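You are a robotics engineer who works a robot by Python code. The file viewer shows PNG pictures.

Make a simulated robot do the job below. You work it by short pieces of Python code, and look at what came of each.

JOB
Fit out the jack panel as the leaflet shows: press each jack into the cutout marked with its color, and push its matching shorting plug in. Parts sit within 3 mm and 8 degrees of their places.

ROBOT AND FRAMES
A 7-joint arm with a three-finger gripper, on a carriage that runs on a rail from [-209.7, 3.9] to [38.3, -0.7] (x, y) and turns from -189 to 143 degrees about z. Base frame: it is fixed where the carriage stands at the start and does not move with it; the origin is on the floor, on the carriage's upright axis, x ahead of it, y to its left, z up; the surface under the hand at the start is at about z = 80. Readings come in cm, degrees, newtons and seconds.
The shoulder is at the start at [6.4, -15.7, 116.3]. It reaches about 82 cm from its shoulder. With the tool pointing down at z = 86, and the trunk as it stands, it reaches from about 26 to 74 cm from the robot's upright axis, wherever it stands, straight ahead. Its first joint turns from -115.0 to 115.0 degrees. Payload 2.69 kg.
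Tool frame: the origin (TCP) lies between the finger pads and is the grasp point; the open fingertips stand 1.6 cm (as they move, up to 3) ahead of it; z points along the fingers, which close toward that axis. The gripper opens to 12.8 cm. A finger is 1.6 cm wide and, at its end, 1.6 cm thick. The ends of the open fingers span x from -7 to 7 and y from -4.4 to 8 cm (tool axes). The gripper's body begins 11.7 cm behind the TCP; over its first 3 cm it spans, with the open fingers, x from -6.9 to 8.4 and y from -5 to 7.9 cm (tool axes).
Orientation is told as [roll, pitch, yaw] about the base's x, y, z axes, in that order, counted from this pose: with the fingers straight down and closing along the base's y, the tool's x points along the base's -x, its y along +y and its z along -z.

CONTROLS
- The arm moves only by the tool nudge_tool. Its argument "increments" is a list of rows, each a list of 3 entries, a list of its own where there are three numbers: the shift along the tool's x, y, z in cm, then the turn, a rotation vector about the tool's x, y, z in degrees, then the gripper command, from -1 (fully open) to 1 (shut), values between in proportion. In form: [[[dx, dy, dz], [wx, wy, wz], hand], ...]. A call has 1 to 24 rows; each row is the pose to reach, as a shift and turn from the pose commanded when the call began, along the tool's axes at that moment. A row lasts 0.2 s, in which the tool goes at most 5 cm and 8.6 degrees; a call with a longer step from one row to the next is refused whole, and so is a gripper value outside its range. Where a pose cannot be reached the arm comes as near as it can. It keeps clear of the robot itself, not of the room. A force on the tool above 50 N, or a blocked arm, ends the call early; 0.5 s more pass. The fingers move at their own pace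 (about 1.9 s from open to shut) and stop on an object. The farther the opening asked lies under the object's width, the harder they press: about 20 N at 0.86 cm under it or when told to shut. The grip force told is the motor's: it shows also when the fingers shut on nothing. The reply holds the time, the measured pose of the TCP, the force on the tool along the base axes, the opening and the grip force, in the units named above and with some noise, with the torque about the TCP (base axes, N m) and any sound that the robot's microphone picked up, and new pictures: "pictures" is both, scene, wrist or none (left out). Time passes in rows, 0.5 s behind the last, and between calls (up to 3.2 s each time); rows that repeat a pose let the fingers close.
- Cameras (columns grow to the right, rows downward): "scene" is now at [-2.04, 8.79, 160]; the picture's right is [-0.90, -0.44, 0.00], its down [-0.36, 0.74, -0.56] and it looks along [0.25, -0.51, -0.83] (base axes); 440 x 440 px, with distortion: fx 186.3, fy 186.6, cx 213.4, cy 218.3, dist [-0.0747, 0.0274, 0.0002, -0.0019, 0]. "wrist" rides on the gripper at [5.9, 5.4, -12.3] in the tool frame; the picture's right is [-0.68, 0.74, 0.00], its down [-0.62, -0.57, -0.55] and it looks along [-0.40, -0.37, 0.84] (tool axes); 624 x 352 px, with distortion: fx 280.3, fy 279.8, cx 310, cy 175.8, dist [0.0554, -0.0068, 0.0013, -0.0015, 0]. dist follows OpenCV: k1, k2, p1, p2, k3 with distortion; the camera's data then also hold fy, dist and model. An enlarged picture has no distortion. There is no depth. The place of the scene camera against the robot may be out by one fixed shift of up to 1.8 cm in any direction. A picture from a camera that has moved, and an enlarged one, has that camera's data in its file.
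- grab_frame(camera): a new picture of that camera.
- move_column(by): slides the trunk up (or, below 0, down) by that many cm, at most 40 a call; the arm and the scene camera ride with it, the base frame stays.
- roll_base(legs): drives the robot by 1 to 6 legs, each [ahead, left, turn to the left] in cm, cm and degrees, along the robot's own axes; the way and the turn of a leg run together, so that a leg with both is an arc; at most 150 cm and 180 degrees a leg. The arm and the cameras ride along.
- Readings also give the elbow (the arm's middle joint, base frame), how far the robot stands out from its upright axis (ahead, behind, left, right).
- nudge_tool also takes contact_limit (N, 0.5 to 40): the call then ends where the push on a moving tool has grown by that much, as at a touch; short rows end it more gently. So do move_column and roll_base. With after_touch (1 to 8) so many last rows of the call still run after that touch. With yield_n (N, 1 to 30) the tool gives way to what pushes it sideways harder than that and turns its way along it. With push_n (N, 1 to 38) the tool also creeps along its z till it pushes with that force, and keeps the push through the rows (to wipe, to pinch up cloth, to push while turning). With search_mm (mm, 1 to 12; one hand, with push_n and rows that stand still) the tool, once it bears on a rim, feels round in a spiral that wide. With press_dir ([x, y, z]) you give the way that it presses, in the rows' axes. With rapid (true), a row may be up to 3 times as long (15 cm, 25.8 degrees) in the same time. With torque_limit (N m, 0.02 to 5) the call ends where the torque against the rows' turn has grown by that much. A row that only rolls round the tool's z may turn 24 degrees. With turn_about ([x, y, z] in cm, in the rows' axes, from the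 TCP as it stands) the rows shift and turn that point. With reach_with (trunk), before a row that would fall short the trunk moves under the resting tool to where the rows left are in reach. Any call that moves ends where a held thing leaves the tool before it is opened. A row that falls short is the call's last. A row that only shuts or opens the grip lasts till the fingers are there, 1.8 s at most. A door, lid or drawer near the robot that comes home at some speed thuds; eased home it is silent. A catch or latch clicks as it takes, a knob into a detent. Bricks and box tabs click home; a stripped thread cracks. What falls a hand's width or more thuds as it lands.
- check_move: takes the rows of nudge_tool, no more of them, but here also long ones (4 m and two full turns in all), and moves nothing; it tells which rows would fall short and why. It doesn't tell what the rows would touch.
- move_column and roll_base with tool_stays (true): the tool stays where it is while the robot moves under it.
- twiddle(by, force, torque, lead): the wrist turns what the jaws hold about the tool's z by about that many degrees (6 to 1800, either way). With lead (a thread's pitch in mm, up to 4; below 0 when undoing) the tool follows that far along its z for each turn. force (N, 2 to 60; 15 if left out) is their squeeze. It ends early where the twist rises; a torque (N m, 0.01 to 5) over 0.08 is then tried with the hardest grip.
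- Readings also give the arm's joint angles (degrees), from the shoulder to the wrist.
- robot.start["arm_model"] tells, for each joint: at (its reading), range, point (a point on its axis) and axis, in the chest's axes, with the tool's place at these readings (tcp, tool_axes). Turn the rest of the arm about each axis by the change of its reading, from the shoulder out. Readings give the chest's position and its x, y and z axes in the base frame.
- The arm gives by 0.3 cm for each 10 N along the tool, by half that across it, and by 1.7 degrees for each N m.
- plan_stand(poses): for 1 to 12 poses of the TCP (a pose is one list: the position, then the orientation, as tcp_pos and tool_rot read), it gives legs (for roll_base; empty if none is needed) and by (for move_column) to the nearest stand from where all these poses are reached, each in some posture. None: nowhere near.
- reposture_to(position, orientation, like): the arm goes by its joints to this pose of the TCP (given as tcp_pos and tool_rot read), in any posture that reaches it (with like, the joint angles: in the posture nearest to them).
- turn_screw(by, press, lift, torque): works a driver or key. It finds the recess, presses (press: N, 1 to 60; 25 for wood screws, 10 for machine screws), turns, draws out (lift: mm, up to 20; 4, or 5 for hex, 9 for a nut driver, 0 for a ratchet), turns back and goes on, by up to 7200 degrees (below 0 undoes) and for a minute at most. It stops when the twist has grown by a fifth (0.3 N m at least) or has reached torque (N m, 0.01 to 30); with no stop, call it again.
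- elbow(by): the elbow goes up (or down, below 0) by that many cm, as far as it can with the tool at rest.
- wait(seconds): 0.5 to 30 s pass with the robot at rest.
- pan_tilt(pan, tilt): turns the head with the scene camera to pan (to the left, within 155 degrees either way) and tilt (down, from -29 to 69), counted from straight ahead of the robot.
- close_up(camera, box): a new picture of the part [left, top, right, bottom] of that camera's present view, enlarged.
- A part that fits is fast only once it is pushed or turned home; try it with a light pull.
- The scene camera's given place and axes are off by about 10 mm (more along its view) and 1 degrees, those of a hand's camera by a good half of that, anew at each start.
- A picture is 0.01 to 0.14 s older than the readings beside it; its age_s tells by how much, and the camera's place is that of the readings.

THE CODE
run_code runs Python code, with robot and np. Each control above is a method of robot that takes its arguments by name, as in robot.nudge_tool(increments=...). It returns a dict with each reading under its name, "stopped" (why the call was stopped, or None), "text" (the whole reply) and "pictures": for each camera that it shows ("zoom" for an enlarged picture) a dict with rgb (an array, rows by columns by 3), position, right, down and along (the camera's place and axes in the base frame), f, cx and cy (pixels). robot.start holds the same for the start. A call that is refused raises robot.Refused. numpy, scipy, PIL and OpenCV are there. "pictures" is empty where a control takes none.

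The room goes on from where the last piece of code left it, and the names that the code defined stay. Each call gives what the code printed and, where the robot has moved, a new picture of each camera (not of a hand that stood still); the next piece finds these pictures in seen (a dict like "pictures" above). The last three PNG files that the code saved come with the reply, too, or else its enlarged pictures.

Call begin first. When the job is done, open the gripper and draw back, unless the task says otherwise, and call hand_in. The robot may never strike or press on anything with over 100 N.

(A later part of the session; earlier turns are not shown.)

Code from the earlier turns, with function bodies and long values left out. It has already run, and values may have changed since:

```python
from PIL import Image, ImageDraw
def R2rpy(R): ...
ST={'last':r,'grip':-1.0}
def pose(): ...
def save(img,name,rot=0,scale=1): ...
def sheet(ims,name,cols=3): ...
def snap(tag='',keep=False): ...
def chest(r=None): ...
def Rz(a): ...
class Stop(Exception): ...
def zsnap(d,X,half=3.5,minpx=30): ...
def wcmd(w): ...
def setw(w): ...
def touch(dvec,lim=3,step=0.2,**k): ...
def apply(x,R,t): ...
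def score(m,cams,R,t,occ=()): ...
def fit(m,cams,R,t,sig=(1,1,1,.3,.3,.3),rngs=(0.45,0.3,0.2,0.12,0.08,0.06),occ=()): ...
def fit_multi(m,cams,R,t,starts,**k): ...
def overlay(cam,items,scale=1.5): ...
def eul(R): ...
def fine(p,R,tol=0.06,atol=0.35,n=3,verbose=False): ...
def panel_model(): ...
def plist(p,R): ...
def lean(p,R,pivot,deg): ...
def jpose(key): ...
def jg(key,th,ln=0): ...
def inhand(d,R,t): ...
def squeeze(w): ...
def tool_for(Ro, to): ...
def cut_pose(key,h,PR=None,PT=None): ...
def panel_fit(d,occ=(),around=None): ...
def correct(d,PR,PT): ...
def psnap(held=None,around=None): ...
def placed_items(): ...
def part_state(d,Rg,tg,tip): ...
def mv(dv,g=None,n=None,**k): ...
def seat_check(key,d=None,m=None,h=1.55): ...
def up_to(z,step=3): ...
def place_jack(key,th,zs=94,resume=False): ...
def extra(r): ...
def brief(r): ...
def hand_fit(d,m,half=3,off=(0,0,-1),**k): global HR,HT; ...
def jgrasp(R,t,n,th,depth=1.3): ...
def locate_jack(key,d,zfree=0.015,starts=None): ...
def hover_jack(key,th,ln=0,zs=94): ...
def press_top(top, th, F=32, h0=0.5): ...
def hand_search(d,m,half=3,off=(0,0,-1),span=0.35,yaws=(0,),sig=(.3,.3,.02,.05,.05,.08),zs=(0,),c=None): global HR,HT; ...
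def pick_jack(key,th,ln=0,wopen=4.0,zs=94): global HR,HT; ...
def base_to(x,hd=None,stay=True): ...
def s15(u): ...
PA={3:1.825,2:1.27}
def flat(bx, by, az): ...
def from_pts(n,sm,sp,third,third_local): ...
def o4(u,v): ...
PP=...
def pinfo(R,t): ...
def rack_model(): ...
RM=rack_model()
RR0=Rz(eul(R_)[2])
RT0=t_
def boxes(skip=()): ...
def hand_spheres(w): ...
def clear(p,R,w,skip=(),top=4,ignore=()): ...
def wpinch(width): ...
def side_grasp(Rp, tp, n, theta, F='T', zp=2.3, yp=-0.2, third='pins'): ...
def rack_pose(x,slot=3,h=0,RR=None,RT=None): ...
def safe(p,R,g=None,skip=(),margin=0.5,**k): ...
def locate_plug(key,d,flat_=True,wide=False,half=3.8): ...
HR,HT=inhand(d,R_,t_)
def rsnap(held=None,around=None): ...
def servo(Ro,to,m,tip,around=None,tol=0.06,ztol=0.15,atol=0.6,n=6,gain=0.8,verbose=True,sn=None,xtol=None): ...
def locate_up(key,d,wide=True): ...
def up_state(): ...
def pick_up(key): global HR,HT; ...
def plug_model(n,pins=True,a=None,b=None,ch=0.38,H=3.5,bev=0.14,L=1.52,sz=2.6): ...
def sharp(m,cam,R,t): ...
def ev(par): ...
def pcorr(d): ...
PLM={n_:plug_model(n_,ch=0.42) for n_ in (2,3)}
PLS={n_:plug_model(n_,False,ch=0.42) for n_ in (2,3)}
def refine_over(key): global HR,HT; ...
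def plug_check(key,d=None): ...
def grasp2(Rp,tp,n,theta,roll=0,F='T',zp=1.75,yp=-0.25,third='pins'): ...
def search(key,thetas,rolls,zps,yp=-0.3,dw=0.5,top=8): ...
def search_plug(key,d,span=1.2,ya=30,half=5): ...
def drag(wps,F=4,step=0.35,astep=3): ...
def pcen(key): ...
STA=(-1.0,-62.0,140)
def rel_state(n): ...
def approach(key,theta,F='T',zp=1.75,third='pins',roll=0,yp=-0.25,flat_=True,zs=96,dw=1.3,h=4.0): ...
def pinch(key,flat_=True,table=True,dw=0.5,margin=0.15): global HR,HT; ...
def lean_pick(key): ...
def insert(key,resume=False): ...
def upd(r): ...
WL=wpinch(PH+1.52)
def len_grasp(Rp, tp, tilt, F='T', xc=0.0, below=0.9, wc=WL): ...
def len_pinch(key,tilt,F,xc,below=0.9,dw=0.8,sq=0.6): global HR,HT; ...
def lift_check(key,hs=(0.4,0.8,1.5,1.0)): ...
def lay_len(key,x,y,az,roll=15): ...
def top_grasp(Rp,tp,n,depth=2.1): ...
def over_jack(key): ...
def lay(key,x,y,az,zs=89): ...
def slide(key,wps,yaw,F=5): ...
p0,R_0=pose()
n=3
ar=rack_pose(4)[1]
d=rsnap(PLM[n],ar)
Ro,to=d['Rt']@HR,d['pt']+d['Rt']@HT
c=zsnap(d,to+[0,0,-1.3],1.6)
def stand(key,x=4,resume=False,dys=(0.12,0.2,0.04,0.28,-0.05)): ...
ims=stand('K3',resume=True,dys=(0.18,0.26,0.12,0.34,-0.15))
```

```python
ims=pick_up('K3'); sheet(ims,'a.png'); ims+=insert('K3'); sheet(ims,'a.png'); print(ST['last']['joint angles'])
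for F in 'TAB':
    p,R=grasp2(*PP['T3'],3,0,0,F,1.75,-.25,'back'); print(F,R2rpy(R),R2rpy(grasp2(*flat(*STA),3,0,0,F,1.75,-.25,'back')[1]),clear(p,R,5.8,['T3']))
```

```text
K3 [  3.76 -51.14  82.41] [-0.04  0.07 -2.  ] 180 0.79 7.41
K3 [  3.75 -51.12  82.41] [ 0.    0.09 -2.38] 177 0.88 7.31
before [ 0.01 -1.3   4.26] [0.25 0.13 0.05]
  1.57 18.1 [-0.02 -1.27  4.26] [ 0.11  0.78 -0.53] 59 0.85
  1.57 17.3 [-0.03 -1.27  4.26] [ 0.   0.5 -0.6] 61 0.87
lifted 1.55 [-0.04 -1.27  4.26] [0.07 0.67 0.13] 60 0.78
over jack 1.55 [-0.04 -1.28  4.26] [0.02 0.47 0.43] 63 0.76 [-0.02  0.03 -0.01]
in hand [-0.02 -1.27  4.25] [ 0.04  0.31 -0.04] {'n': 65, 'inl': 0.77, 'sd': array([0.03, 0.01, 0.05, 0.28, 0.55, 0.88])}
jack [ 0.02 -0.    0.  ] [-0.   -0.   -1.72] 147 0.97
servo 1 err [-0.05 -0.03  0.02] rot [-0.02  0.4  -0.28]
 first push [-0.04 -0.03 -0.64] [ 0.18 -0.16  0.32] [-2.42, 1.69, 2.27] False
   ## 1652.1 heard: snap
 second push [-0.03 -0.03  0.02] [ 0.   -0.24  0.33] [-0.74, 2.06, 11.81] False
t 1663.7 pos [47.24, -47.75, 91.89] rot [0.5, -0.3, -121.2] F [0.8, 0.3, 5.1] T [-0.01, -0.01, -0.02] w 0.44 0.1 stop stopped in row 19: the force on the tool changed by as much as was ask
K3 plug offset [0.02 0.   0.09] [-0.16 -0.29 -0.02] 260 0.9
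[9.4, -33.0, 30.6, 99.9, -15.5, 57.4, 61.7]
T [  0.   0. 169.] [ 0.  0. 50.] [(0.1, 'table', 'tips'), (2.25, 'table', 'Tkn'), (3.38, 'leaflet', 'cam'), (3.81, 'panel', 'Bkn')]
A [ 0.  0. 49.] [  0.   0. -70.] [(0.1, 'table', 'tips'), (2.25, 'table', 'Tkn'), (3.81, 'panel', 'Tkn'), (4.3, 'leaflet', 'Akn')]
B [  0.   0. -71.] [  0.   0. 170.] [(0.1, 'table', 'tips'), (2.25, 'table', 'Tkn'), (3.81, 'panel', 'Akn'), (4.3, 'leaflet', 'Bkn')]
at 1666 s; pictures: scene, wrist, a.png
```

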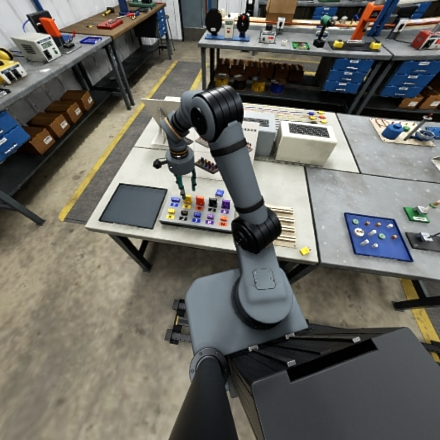

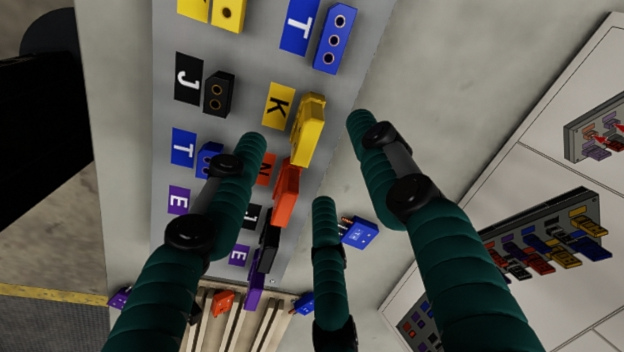

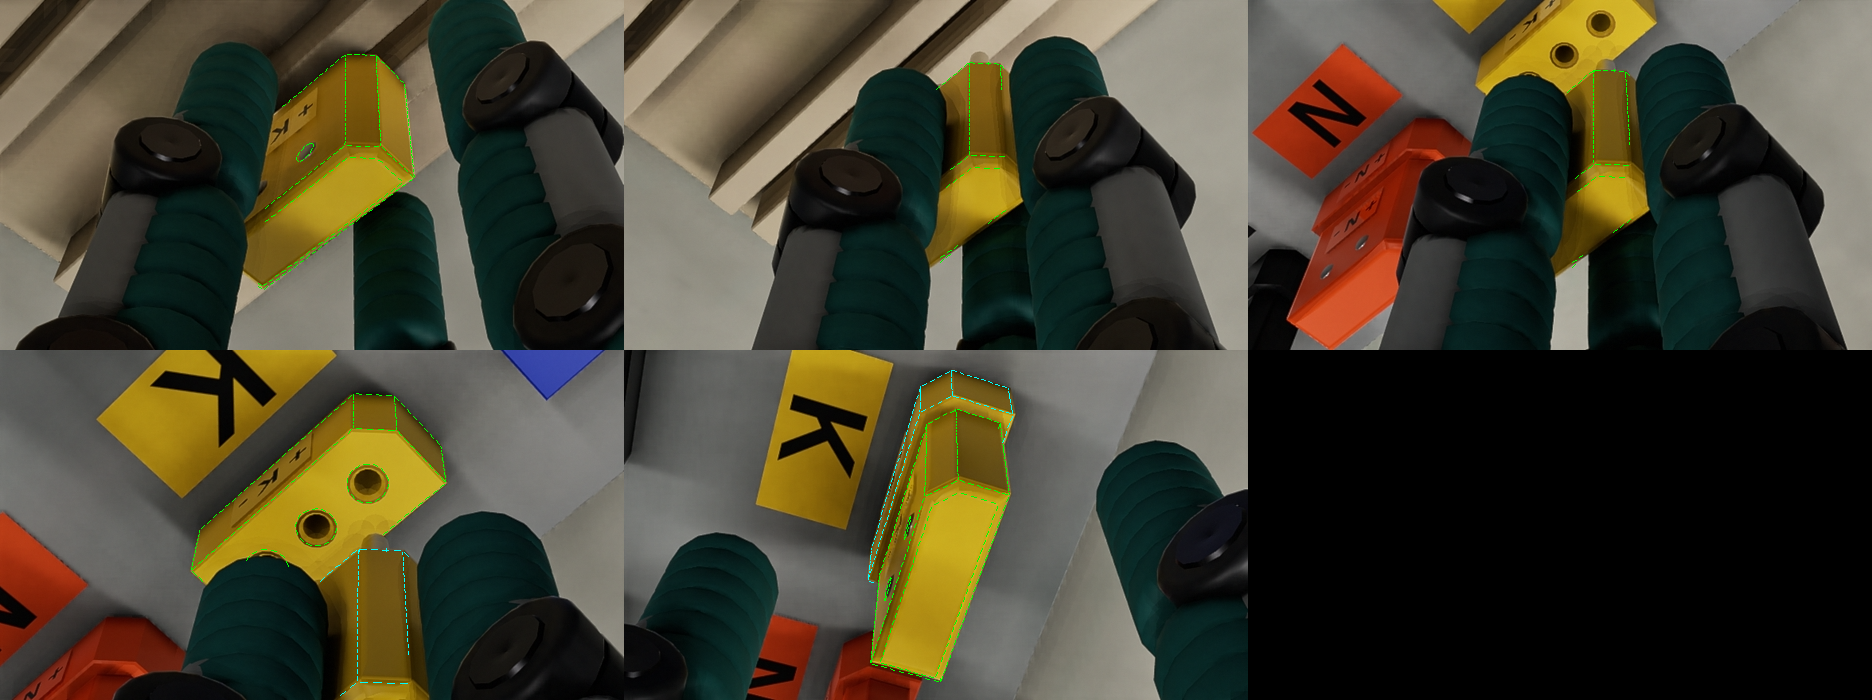

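```python
ims=[approach('T3',0,'B',third='back')]; sheet(ims,'a.png'); ims+=pinch('T3'); sheet(ims,'a.png')
up_to(89,1.2); p0,R_0=pose(); safe([8,-61,89],R_0,skip=['T3'],step=1.8)
ims+=lay('T3',*STA); sheet(ims,'a.png'); ims+=lean_pick('T3'); sheet(ims,'a.png'); print(ST['last']['joint angles'])
```

```text
T3 c [ 33.42 -56.69  80.7 ] az -107.7 el 0.0 roll 0.0 82 0.76 2.63
T3 c [ 33.34 -56.4   80.7 ] az -103.8 el -0.0 roll 0.0 88 0.83 2.92
over plan [ 0.12 -0.05 -0.15] True
T3 c [ 33.38 -56.42  80.71] az -101.0 el 0.0 roll 0.0 115 0.81 3.39
before shift [ 0.19 -0.15 -0.02] rot [-0.04 -3.03 -0.27]
grip 4.41 17.7
4.41 17.6 shift [ 0.08 -0.17  0.15] rot [-2.01 -2.4   1.76] 61 0.84
Traceback (most recent call last):
  File "code103", line 1, in <module>
    ims=[approach('T3',0,'B',third='back')]; sheet(ims,'a.png'); ims+=pinch('T3'); sheet(ims,'a.png')
                                                                      ~~~~~^^^^^^
  File "code84", line 30, in pinch
    if info['inl']<0.65 or info['n']<80: sheet(ims,'a.png'); raise Stop('check the grip')
                                                             ^^^^^^^^^^^^^^^^^^^^^^^^^^^^
Stop: check the grip
at 1686 s; pictures: scene, wrist, a.png
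```

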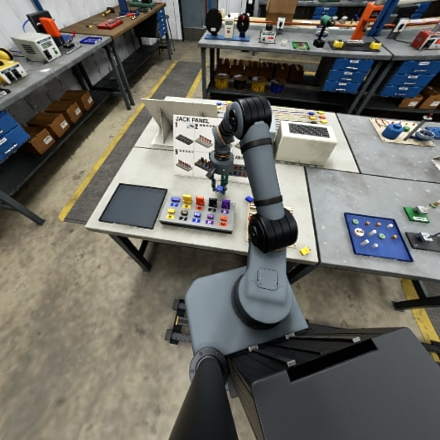

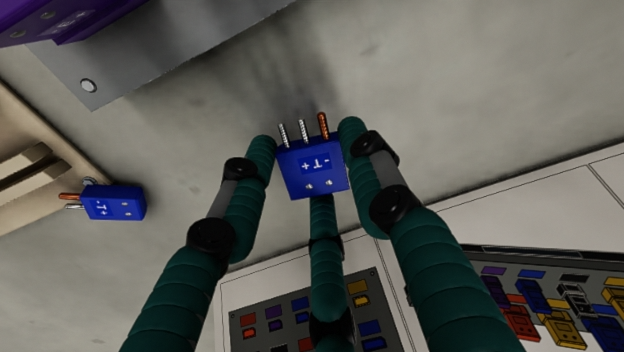

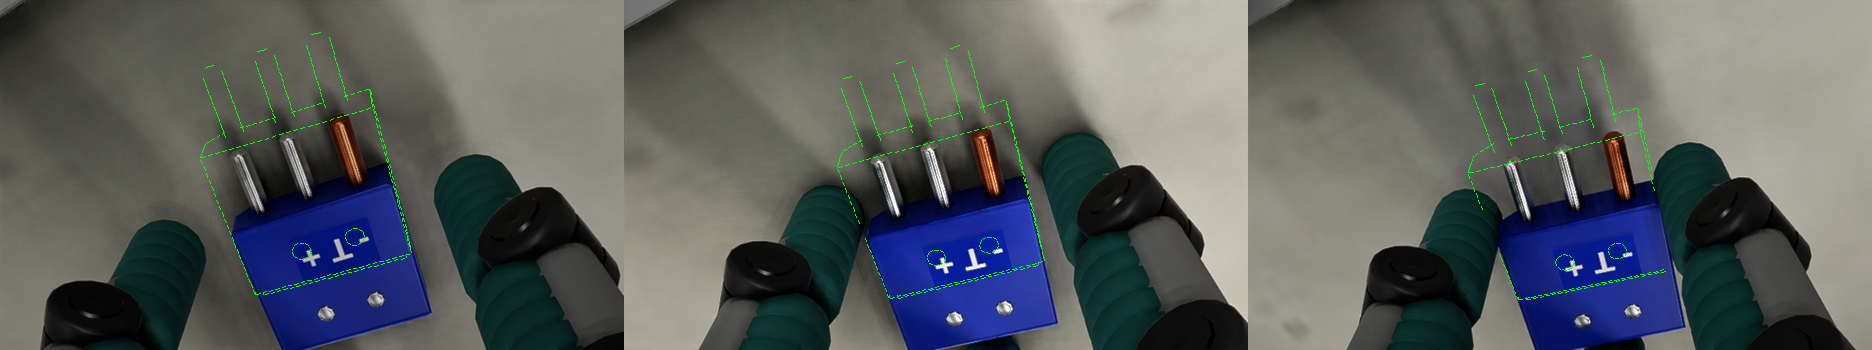

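```python
r=touch([0,0,-3.6],2.5,0.15); brief(r); wc=wpinch(3.65); setw(wc+0.4); setw(wc+1.3); ST['holding']=False; mv([0,0,4])
_lp=locate_plug
def locate_plug(key,d,flat_=True,wide=False,half=3.8):
    n=int(key[1]); old=PP[key]; R,t,im=_lp(key,d,flat_,wide,half)
    c=zsnap(d,t+R[:,2]*1.0,half); s_=score(PLM[n],[c],R,t,[(PLM[int(k_[1])],*PP[k_]) for k_ in PP if k_!=key]+[(RM,RR0,RT0)])
    if s_<5.0: PP[key]=old; save(im,'a.png'); raise Stop(f'poor fit {s_:.1f}')
    return R,t,im
PP['T3']=flat(33.1,-58.1,-101)
d=snap(); R_,t_,im=search_plug('T3',d,1.2,15); save(im,'a.png')
```

```text
t 1691.5 pos [32.95, -57.94, 82.96] rot [0.3, -0.2, -74.0] F [-0.4, 0.3, -0.2] T [0.03, -0.01, 0.01] w 4.41 18.4 stop stopped in row 23: the force on the tool changed by as much as was ask
T3 c [ 32.97 -58.21  80.71] az -102.8 el 0.1 roll -0.0 251 0.88 7.79
at 1694 s; pictures: scene, wrist, a.png
```

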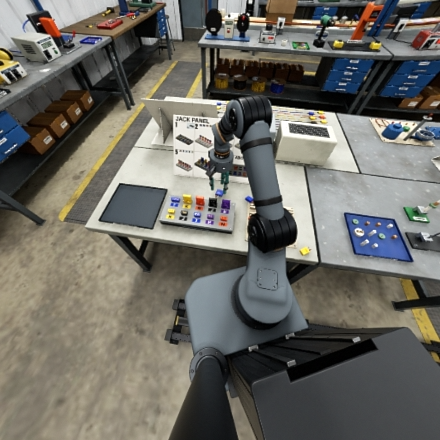

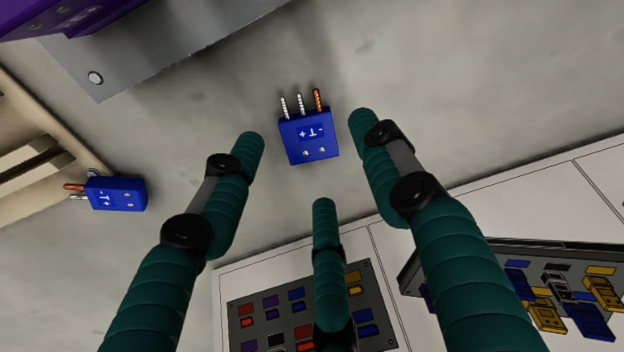

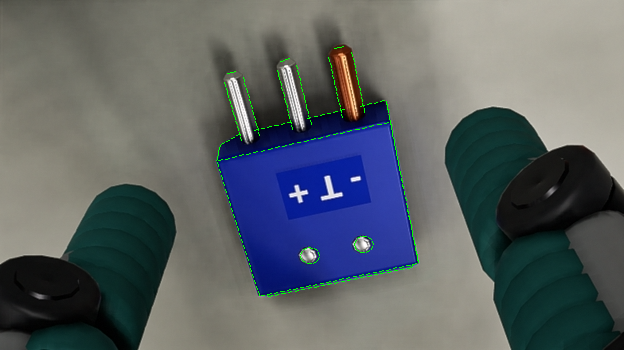

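```python
ims=pinch('T3'); sheet(ims,'a.png')
up_to(89,1.2); p0,R_0=pose(); safe([8,-61,89],R_0,skip=['T3'],step=1.8)
ims+=lay('T3',*STA); sheet(ims,'a.png'); ims+=lean_pick('T3'); sheet(ims,'a.png'); print(ST['last']['joint angles'])
```

```text
T3 c [ 32.95 -58.19  80.71] az -102.8 el 0.0 roll -0.0 252 0.86 7.83
over plan [-0.06  0.1  -0.19] True
T3 c [ 33.04 -58.17  80.7 ] az -102.8 el 0.0 roll -0.0 238 0.84 7.81
before shift [-0.16 -0.2   0.04] rot [-0.23 -0.08  0.28]
grip 4.41 17.6
4.41 18.0 shift [-0.06 -0.19  0.12] rot [0.   0.7  0.48] 206 0.82
laid (array([-0.14,  0.02, -0.05]), array([0.05, 0.02, 0.47])) True
T3 c [ -1.07 -62.22  80.71] az 140.2 el 0.0 roll -0.0 264 0.88 7.59
T3 c [ -1.21 -61.94  80.7 ] az 139.9 el -0.0 roll -0.0 157 0.94 7.55
T3 c [ -1.13 -62.05  80.7 ] az 140.0 el -0.0 roll 0.0 199 0.8 7.47
over plan [0.03 0.03 0.19] True
T3 c [ -1.05 -62.02  80.7 ] az 140.1 el 0.0 roll 0.0 199 0.74 7.33
before shift [ 0.03  0.2  -0.03] rot [ 0.14 -0.07  0.15]
grip 4.28 19.7
4.28 19.8 shift [-0.06  0.2  -0.1 ] rot [2.19 1.28 1.59] 185 0.92
[62.9, 1.5, 59.4, 97.3, 53.5, 69.1, -81.7]
at 1760 s; pictures: scene, wrist, a.png
```

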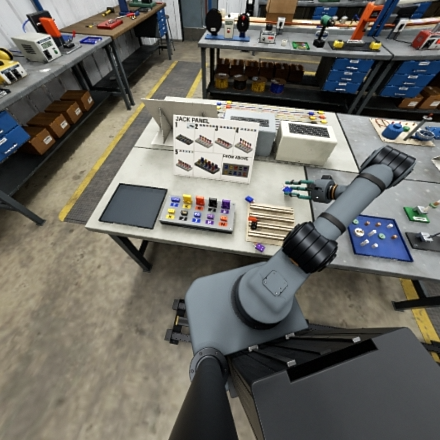

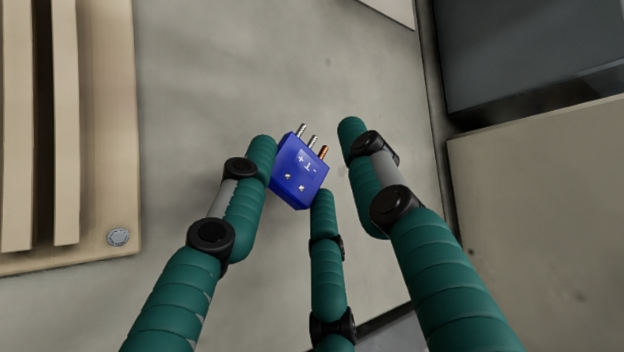

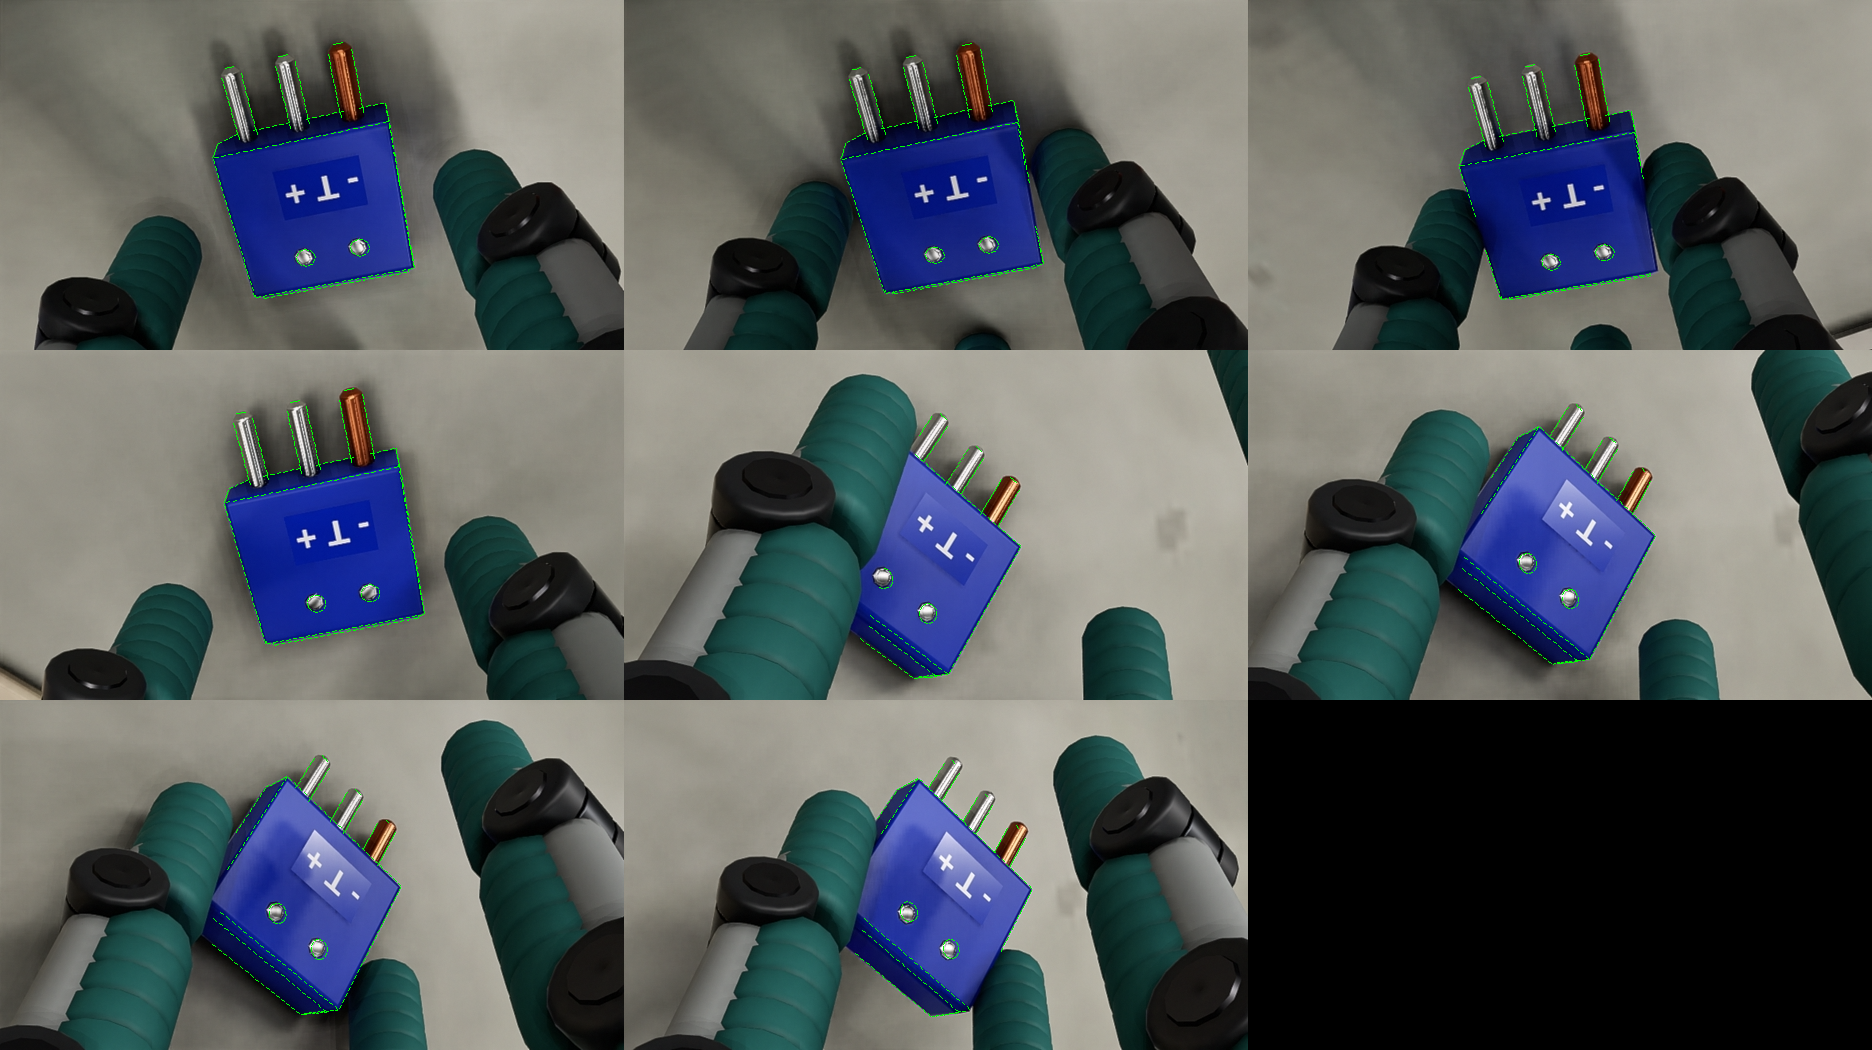

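```python
ims=stand('T3',dys=(0.1,0.04,0.16,0.1,0.22,-0.03)); sheet(ims,'a.png'); ims+=pick_up('T3'); sheet(ims,'a.png'); ims+=insert('T3'); sheet(ims,'a.png'); print(ST['last']['joint angles'])
print(pinfo(*PP['N2']),pinfo(*PP['J2']))
for tilt in (0,10,15,20,25):
    for xc in (0,0.15):
        p,R=len_grasp(*PP['N2'],tilt,'B',xc,0.8); print(tilt,xc,clear(p,R,WL+0.8,['N2'],4))
```

```text
over rack shift [-0.05  0.21 -0.11] rot [-0.2   0.79  1.23] 194 0.96 [-0.02  0.19  0.06]
servo 2 err [-0.06  0.01 -0.02] rot [ 0.12 -0.07  0.08]
in rack 0.1 [-0.01  0.15  1.4 ] [-0.54 -0.09 -0.21] 0.99
servo 1 err [-0.01 -0.01 -0.02] rot [ 0.39 -0.    0.17]
in rack 0.04 [ 0.05  0.04 -0.  ] [-0.4   0.17  0.05] 1.0
T3 [  3.82 -51.22  82.41] [-0.61  0.18 -1.94] 225 0.76 7.4
T3 [  3.79 -51.21  82.41] [-0.75  0.23 -2.19] 189 0.86 7.57
T3 [  3.79 -51.21  82.41] [-0.7   0.13 -2.34] 180 0.83 7.58
before [-0.01 -1.35  4.18] [-0.73  0.2  -0.2 ]
  1.55 18.0 [-0.04 -1.33  4.17] [0.04 1.02 0.04] 71 0.86
  1.55 17.6 [-0.06 -1.32  4.17] [0.04 1.24 0.79] 63 0.87
lifted 1.57 [-0.08 -1.31  4.17] [-0.13  1.16  1.12] 72 0.78
over jack 1.57 [-0.08 -1.3   4.17] [-0.34  1.11  1.19] 70 0.89 [-0.05  0.01 -0.08]
in hand [-0.02 -1.33  4.15] [-0.28  1.05  0.33] {'n': 65, 'inl': 0.63, 'sd': array([0.03, 0.01, 0.05, 0.29, 0.58, 0.84])}
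jack [0.05 0.01 0.  ] [-0.   -0.   -0.94] 128 0.96
servo 2 err [ 0.04  0.   -0.02] rot [ 0.17 -0.31  0.02]
 first push [-0.08 -0.03 -0.53] [-0.28  0.52  0.12] [-1.55, -0.52, 4.68] False
   ## 1847.5 heard: snap
 second push [-0.04 -0.02  0.01] [-0.45  0.45 -0.02] [-2.01, 0.16, 18.17] False
t 1858.7 pos [53.22, -47.77, 91.74] rot [0.4, 0.1, -121.3] F [-1.0, -0.2, 4.9] T [-0.01, 0.02, 0.03] w 0.31 0.5 stop stopped in row 17: the force on the tool changed by as much as was ask
T3 plug offset [0.04 0.01 0.08] [-0.23 -0.22  0.79] 255 0.85
[-0.3, -25.9, 36.0, 88.8, -17.3, 64.4, 61.9]
c [ 16.08 -43.78  81.71] az -1.2 el 0.2 roll -38.1 c [ 15.45 -39.91  82.98] az -93.7 el 42.4 roll -1.4
0 0 [(-0.52, 'rail', 'Btip'), (0.2, 'plate', 'Atip'), (0.37, 'rail', 'A'), (0.82, 'rail', 'Atip')]
0 0.15 [(-0.64, 'rail', 'Btip'), (0.11, 'plate', 'Atip'), (0.49, 'rail', 'A'), (0.7, 'rail', 'Atip')]
10 0 [(-0.23, 'rail', 'Btip'), (0.17, 'plate', 'Atip'), (0.24, 'rail', 'A'), (0.83, 'rail', 'Atip')]
10 0.15 [(-0.37, 'rail', 'Btip'), (0.07, 'plate', 'Atip'), (0.33, 'rail', 'A'), (0.71, 'rail', 'Atip')]
15 0 [(0.14, 'rail', 'A'), (0.15, 'plate', 'Atip'), (0.27, 'rail', 'Btip'), (0.83, 'rail', 'Atip')]
15 0.15 [(0.05, 'plate', 'Atip'), (0.14, 'rail', 'Btip'), (0.23, 'rail', 'A'), (0.71, 'rail', 'Atip')]
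20 0 [(0.05, 'rail', 'A'), (0.13, 'plate', 'Atip'), (0.8, 'rail', 'Btip'), (0.83, 'rail', 'Atip')]
20 0.15 [(0.04, 'plate', 'Atip'), (0.14, 'rail', 'A'), (0.67, 'rail', 'Btip'), (0.71, 'rail', 'Atip')]
25 0 [(-0.05, 'rail', 'A'), (0.11, 'plate', 'Atip'), (0.74, 'rail', 'Akn'), (0.82, 'table', 'tips')]
25 0.15 [(0.02, 'plate', 'Atip'), (0.02, 'rail', 'A'), (0.71, 'rail', 'Atip'), (0.73, 'table', 'tips')]
at 1861 s; pictures: scene, wrist, a.png
```

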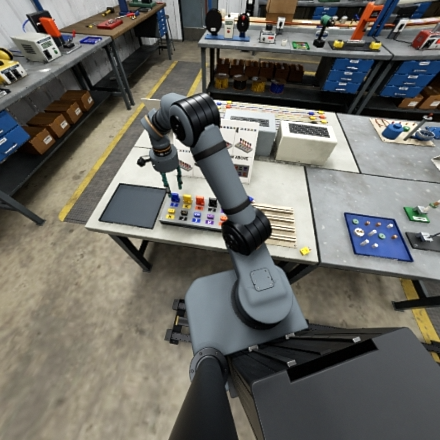

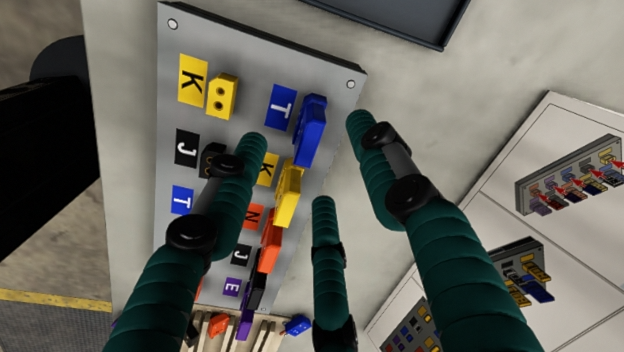

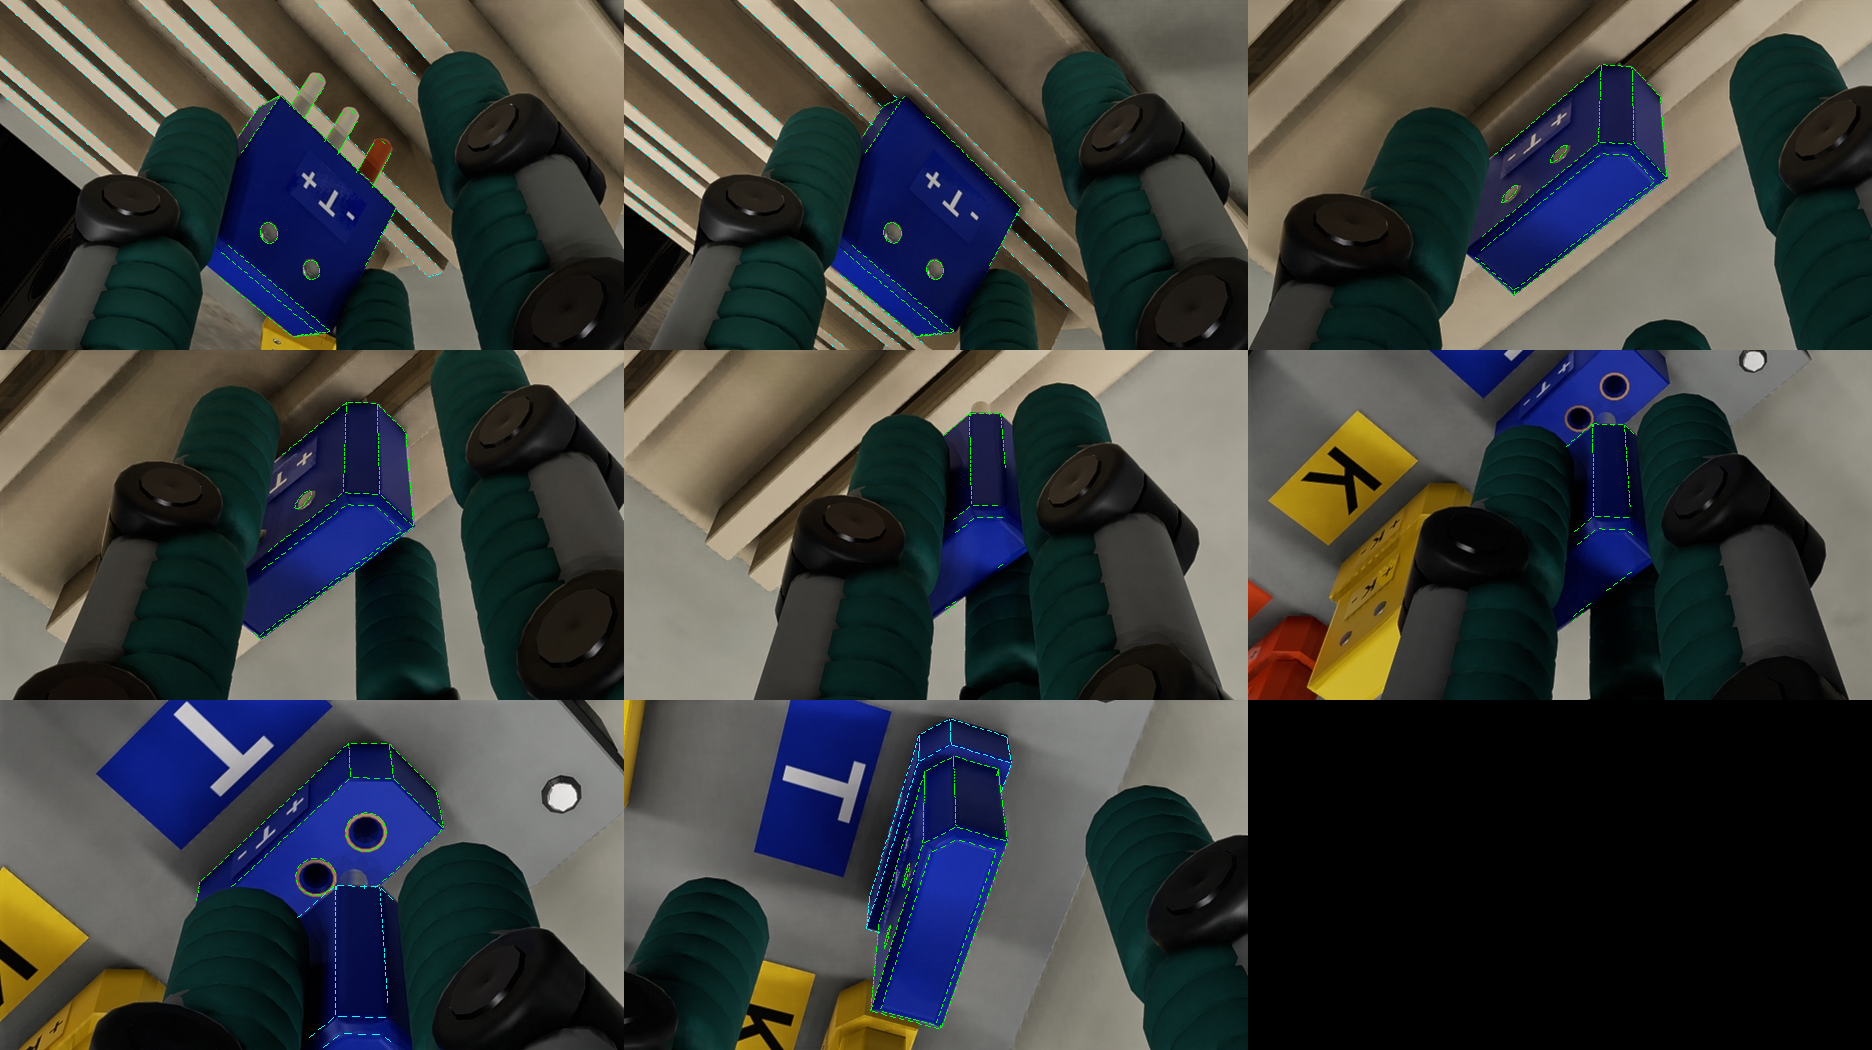

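```python
ims=len_pinch('N2',17,'B',0.08,0.78,dw=0.7); sheet(ims,'a.png'); print(ST['last']['joint angles'])
```

```text
[(0.11, 'plate', 'Atip'), (0.17, 'rail', 'A'), (0.43, 'rail', 'Btip'), (0.74, 'rail', 'Atip')]
c [ 16.09 -43.8   81.72] az -0.8 el -0.0 roll -38.8 0.9
t 1873.5 pos [15.33, -45.16, 84.29] rot [-8.7, -14.6, -59.8] F [0.0, -0.5, -0.3] T [0.04, 0.02, 0.01] w 6.79 0.0 stop 
off plan [-0.04 -0.09 -0.06]
t 1877.4 pos [15.19, -44.91, 84.2] rot [-9.0, -15.1, -59.7] F [0.8, 0.6, 0.0] T [0.01, -0.02, 0.01] w 5.92 11.6 stop 
c [ 16.06 -43.74  81.72] az -0.8 el 0.5 roll -35.7 0.89
[102.7, -107.3, 38.7, 122.4, -69.5, 9.9, 60.7]
at 1878 s; pictures: scene, wrist, a.png
```

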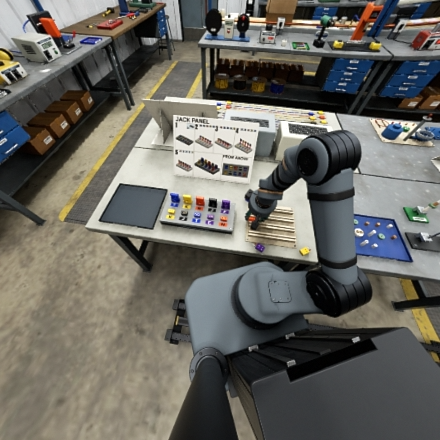

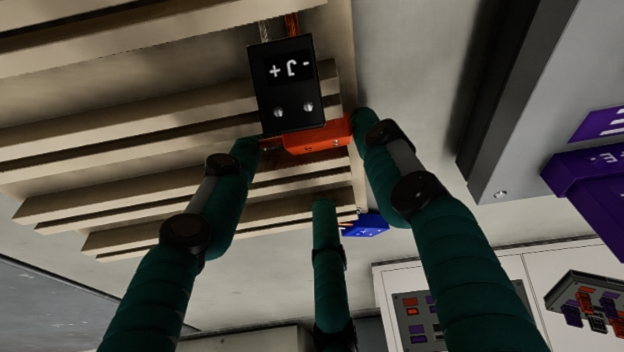

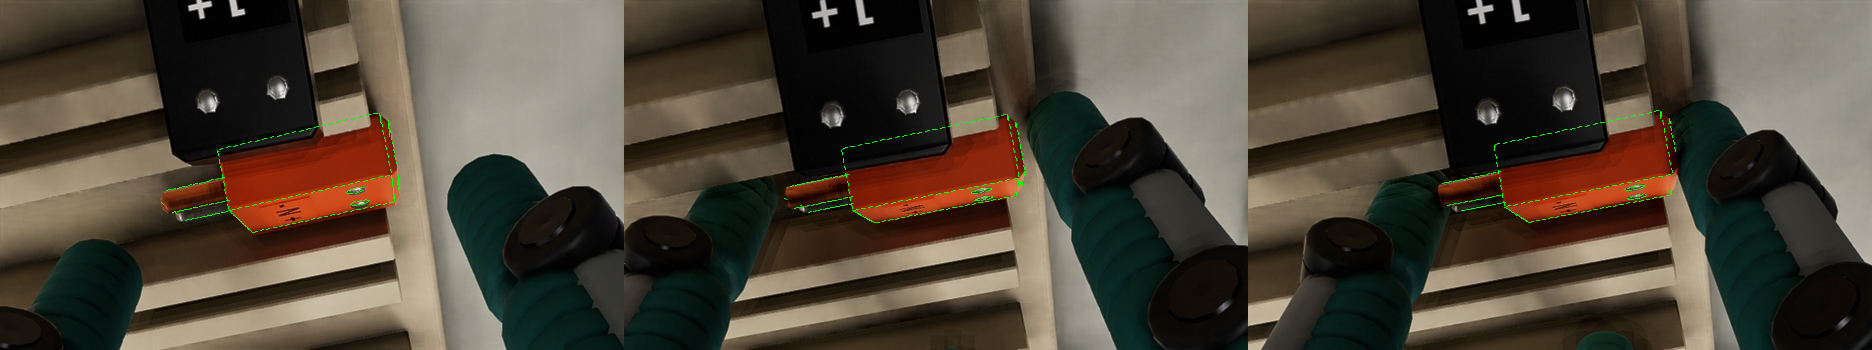

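```python
import inspect
print(pose())
```

```text
(array([ 15.19, -44.91,  84.2 ]), array([[-0.49,  0.87, -0.01],
       [ 0.83,  0.46, -0.3 ],
       [-0.26, -0.15, -0.95]]))
at 1878 s; pictures: none, as the robot has not moved
```

```python
try:
    im=lift_check('N2'); sheet([im],'a.png')
    print(ST['last']['joint angles'])
except Stop as e: print('STOP',e)
```

```text
5.92 11.2 c [ 16.05 -43.9   85.36] az -0.6 el 0.4 roll -35.6 164 0.93
[89.7, -95.5, 28.5, 131.2, -62.5, 11.1, 54.3]
at 1883 s; pictures: scene, wrist, a.png
```

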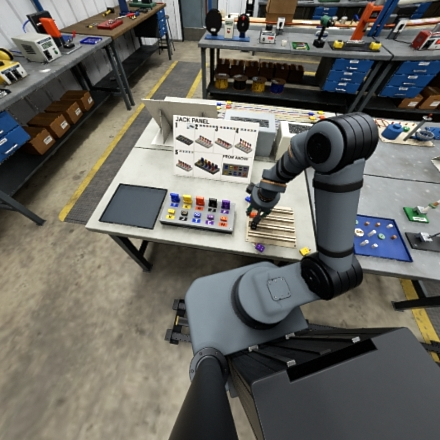

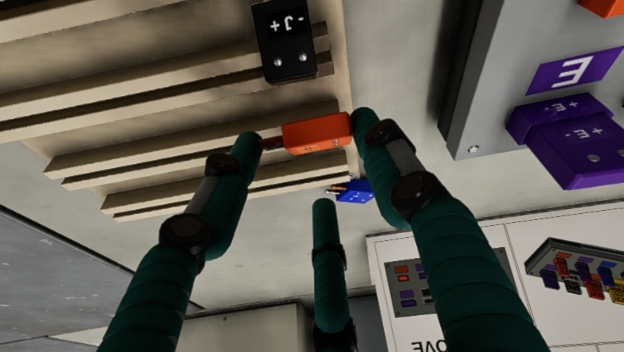

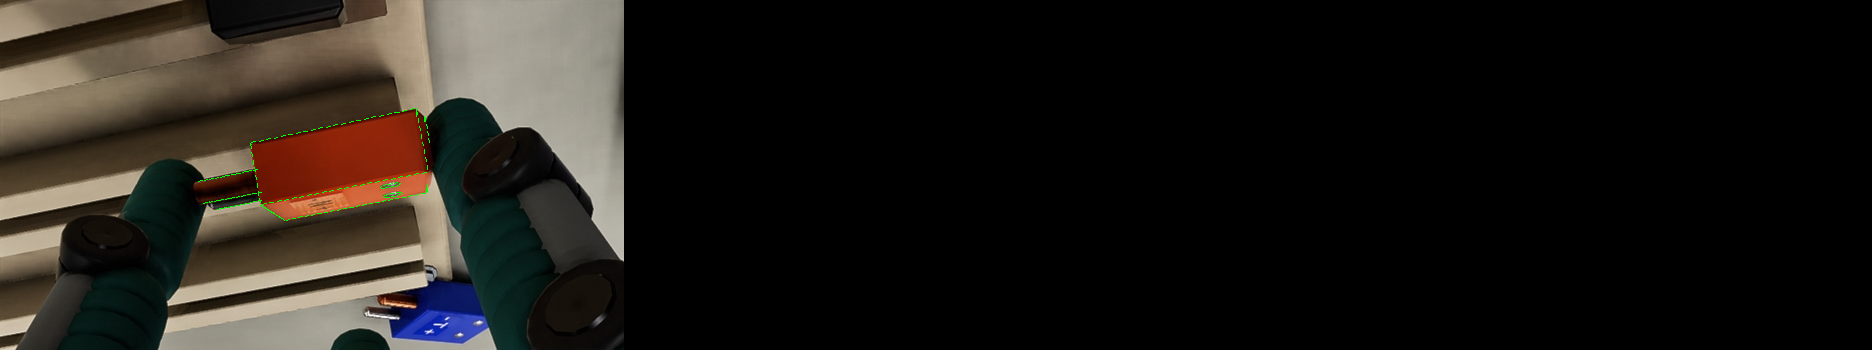

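```python
try:
    p0,R_0=pose(); safe(p0+[-4,-13,0],R_0,skip=['N2'],step=1.2)
    print(ST['last']['joint angles'],ST['last']['grip_width'],ST['last']['grip_force'])
    d=snap(); Ro,to,info,c=hand_fit(d,PLM[2],3.8,(0,0,1),sig=(.1,.1,.1,.1,.1,.1),rngs=(.3,.2,.15,.1,.07)); print(pinfo(Ro,to),info['n'],info['inl']); sheet([overlay(c,[(PLM[2],Ro,to)],1)],'a.png')
except Stop as e: print('STOP',e)
```

```text
[53.3, -36.4, 30.6, 124.8, -15.7, 8.7, -13.0] 5.92 11.5
c [ 11.97 -56.84  85.4 ] az -0.2 el 0.3 roll -35.8 160 0.95
at 1887 s; pictures: scene, wrist, a.png
```

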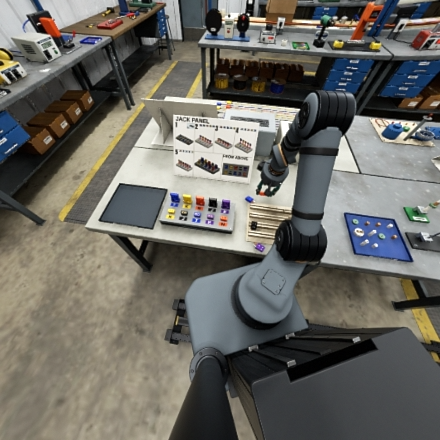

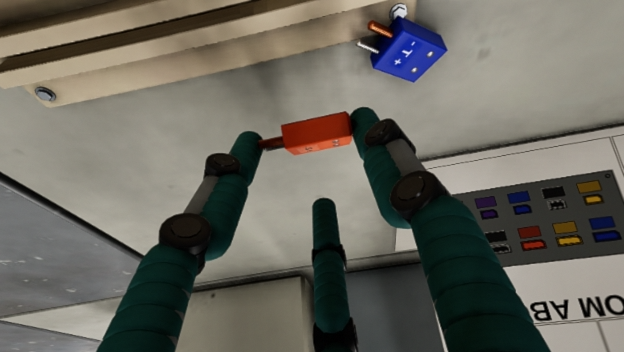

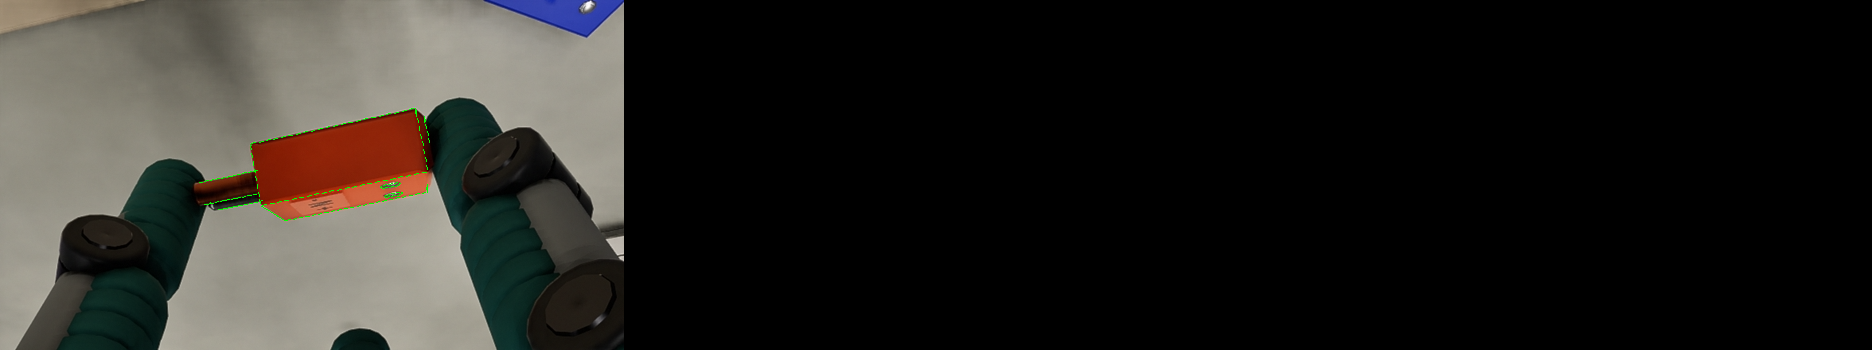

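```python
Ro,to=flat(2,-62,-1)
for roll in [-25,-20,-15,-10,0,10,15]:
    Rr=Ro@Rz(roll); p,R=tool_for(Rr,to); print(roll,pinfo(Rr,to),Rr[2,0].round(2),p,R2rpy(R),clear(p,R,5.92,['N2'],3))
```

```text
-25 c [  2.  -62.   80.7] az -1.0 el 0.0 roll 25.0 0.42 [  1.22 -60.32  82.92] [-66.88 -58.36 -21.48] [(-5.23, 'table', 'cam'), (-1.21, 'rail', 'wrist'), (-1.11, 'rail', 'body')]
-20 c [  2.  -62.   80.7] az -1.0 el 0.0 roll 20.0 0.34 [  1.22 -60.52  83.06] [-58.41 -56.32 -28.61] [(-3.78, 'table', 'cam'), (-1.61, 'plate', 'cam'), (-0.96, 'rail', 'cam')]
-15 c [  2.  -62.   80.7] az -1.0 el 0.0 roll 15.0 0.26 [  1.22 -60.73  83.18] [-50.91 -53.76 -34.77] [(-3.03, 'plate', 'cam'), (-2.42, 'rail', 'cam'), (-2.32, 'table', 'cam')]
-10 c [  2.  -62.   80.7] az -1.0 el 0.0 roll 10.0 0.17 [  1.21 -60.95  83.28] [-44.33 -50.79 -39.98] [(-3.03, 'rail', 'cam'), (-1.62, 'rail', 'cam'), (-1.57, 'plate', 'cam')]
0 c [  2.  -62.   80.7] az -1.0 el 0.0 roll 0.0 0.0 [  1.2  -61.41  83.42] [-33.52 -43.95 -47.95] [(-0.33, 'rail', 'cam'), (-0.27, 'table', 'tips'), (-0.25, 'rail', 'cam')]
10 c [  2.  -62.   80.7] az -1.0 el 0.0 roll -10.0 -0.17 [  1.2  -61.89  83.48] [-25.06 -36.31 -53.42] [(-0.27, 'table', 'tips'), (1.02, 'table', 'Akn'), (2.44, 'rail', 'cam')]
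15 c [  2.  -62.   80.7] az -1.0 el 0.0 roll -15.0 -0.26 [  1.19 -62.13  83.47] [-21.45 -32.29 -55.46] [(-0.27, 'table', 'tips'), (1.18, 'table', 'Tkn'), (3.75, 'rail', 'cam')]
at 1887 s; pictures: none, as the robot has not moved
```

```python
try:
    im=lay_len('N2',2,-62,-1); sheet([im],'a.png'); print(pinfo(*PP['N2']),ST['last']['joint angles'])
except Stop as e: print('STOP',e)
```

```text
laid (array([-0.09, -0.49,  0.15]), array([-0.  , -0.19, 15.3 ])) True
N2 c [  2.18 -61.85  80.71] az 1.5 el 0.0 roll -0.0 227 0.75 7.71
c [  2.18 -61.85  80.7 ] az 1.5 el 0.0 roll 0.0 [66.1, -39.3, 47.3, 74.6, -18.8, 68.5, -57.8]
at 1900 s; pictures: scene, wrist, a.png
```

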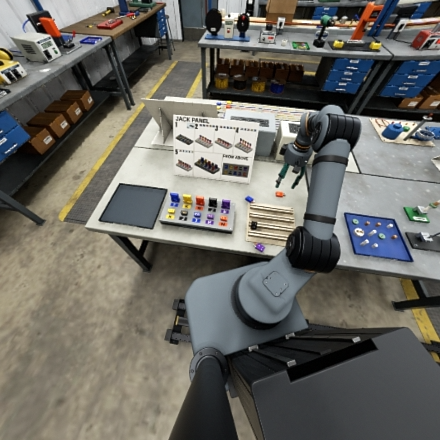

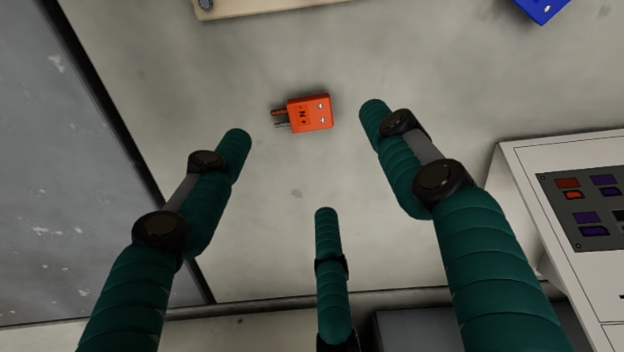

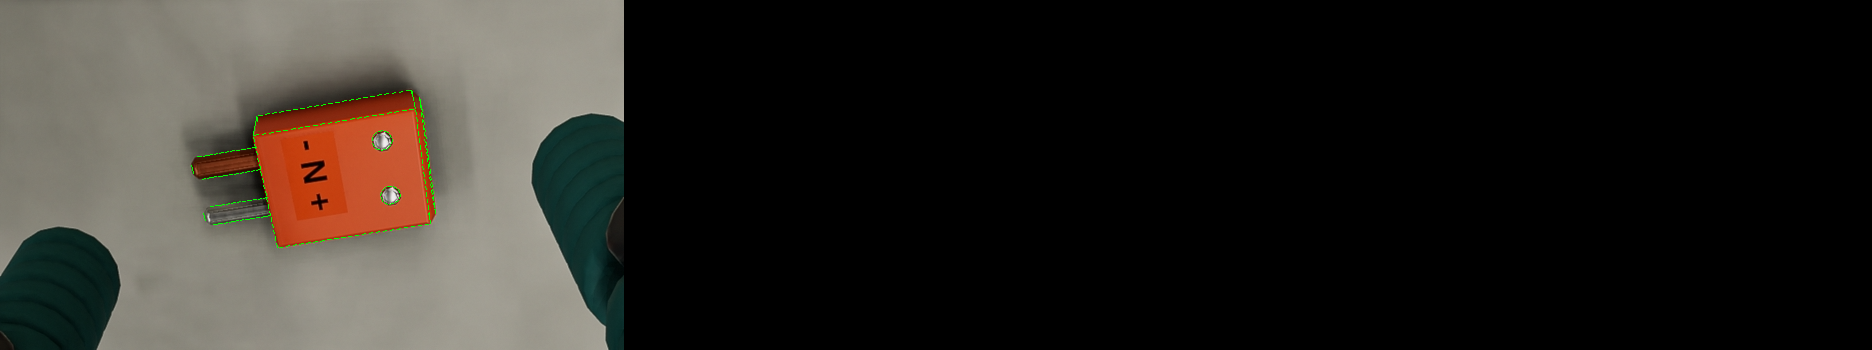

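```python
print(wpinch(2*PA[2]),wpinch(2*PA[3]))
```

```text
3.180460228890102 4.462177826491072
at 1900 s; pictures: none, as the robot has not moved
```

```python
for F in 'TAB':
    p,R=grasp2(*PP['N2'],2,0,0,F,1.75,-0.25,'back'); p2,R2=grasp2(*flat(*STA),2,0,0,F,1.75,-0.25,'back')
    print(F,p,R2rpy(R),clear(p,R,3.7,[],3),'->',R2rpy(R2))
print(R2rpy(pose()[1]),chest())
```

```text
T [  3.37 -61.82  83.09] [  0.     0.   -88.49] [(0.07, 'table', 'tips'), (0.22, 'N2', 'Atip'), (1.41, 'N2pins', 'Atip')] -> [ 0.  0. 50.]
A [  3.37 -61.82  83.09] [  0.     0.   151.51] [(0.07, 'table', 'tips'), (0.22, 'N2', 'Btip'), (1.41, 'N2pins', 'Btip')] -> [  0.   0. -70.]
B [  3.37 -61.82  83.09] [ 0.    0.   31.51] [(0.07, 'table', 'tips'), (0.22, 'N2', 'Ttip'), (1.41, 'N2pins', 'Ttip')] -> [  0.   0. 170.]
[  0.2   0.2 -55.6] (array([ 14.37,  -0.19, 111.4 ]), array([[ 0.38,  0.93,  0.  ],
       [-0.93,  0.38,  0.  ],
       [ 0.  ,  0.  ,  1.  ]]))
at 1900 s; pictures: none, as the robot has not moved
```

```python
try:
    ims=[approach('N2',0,'A',third='back')]; ims+=pinch('N2'); sheet(ims,'a.png'); print(ST['last']['joint angles'])
except Stop as e: print('STOP',e)
```

```text
N2 c [  2.12 -61.9   80.71] az 1.6 el 0.0 roll -0.0 128 0.84 7.62
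N2 c [  2.1  -62.    80.71] az 1.5 el 0.0 roll -0.0 125 0.84 7.62
over plan [-0.06  0.05 -0.18] True
N2 c [  2.17 -61.98  80.71] az 1.7 el 0.0 roll -0.0 120 0.86 7.71
before shift [ 0.01 -0.2   0.12] rot [-0.21  0.1   0.31]
grip 3.14 18.9
3.14 17.9 shift [ 0.06 -0.18  0.21] rot [-2.09 -0.73  2.46] 113 0.79
[60.2, -32.7, 49.5, 82.3, -14.6, 56.1, 97.7]
at 1925 s; pictures: scene, wrist, a.png
```

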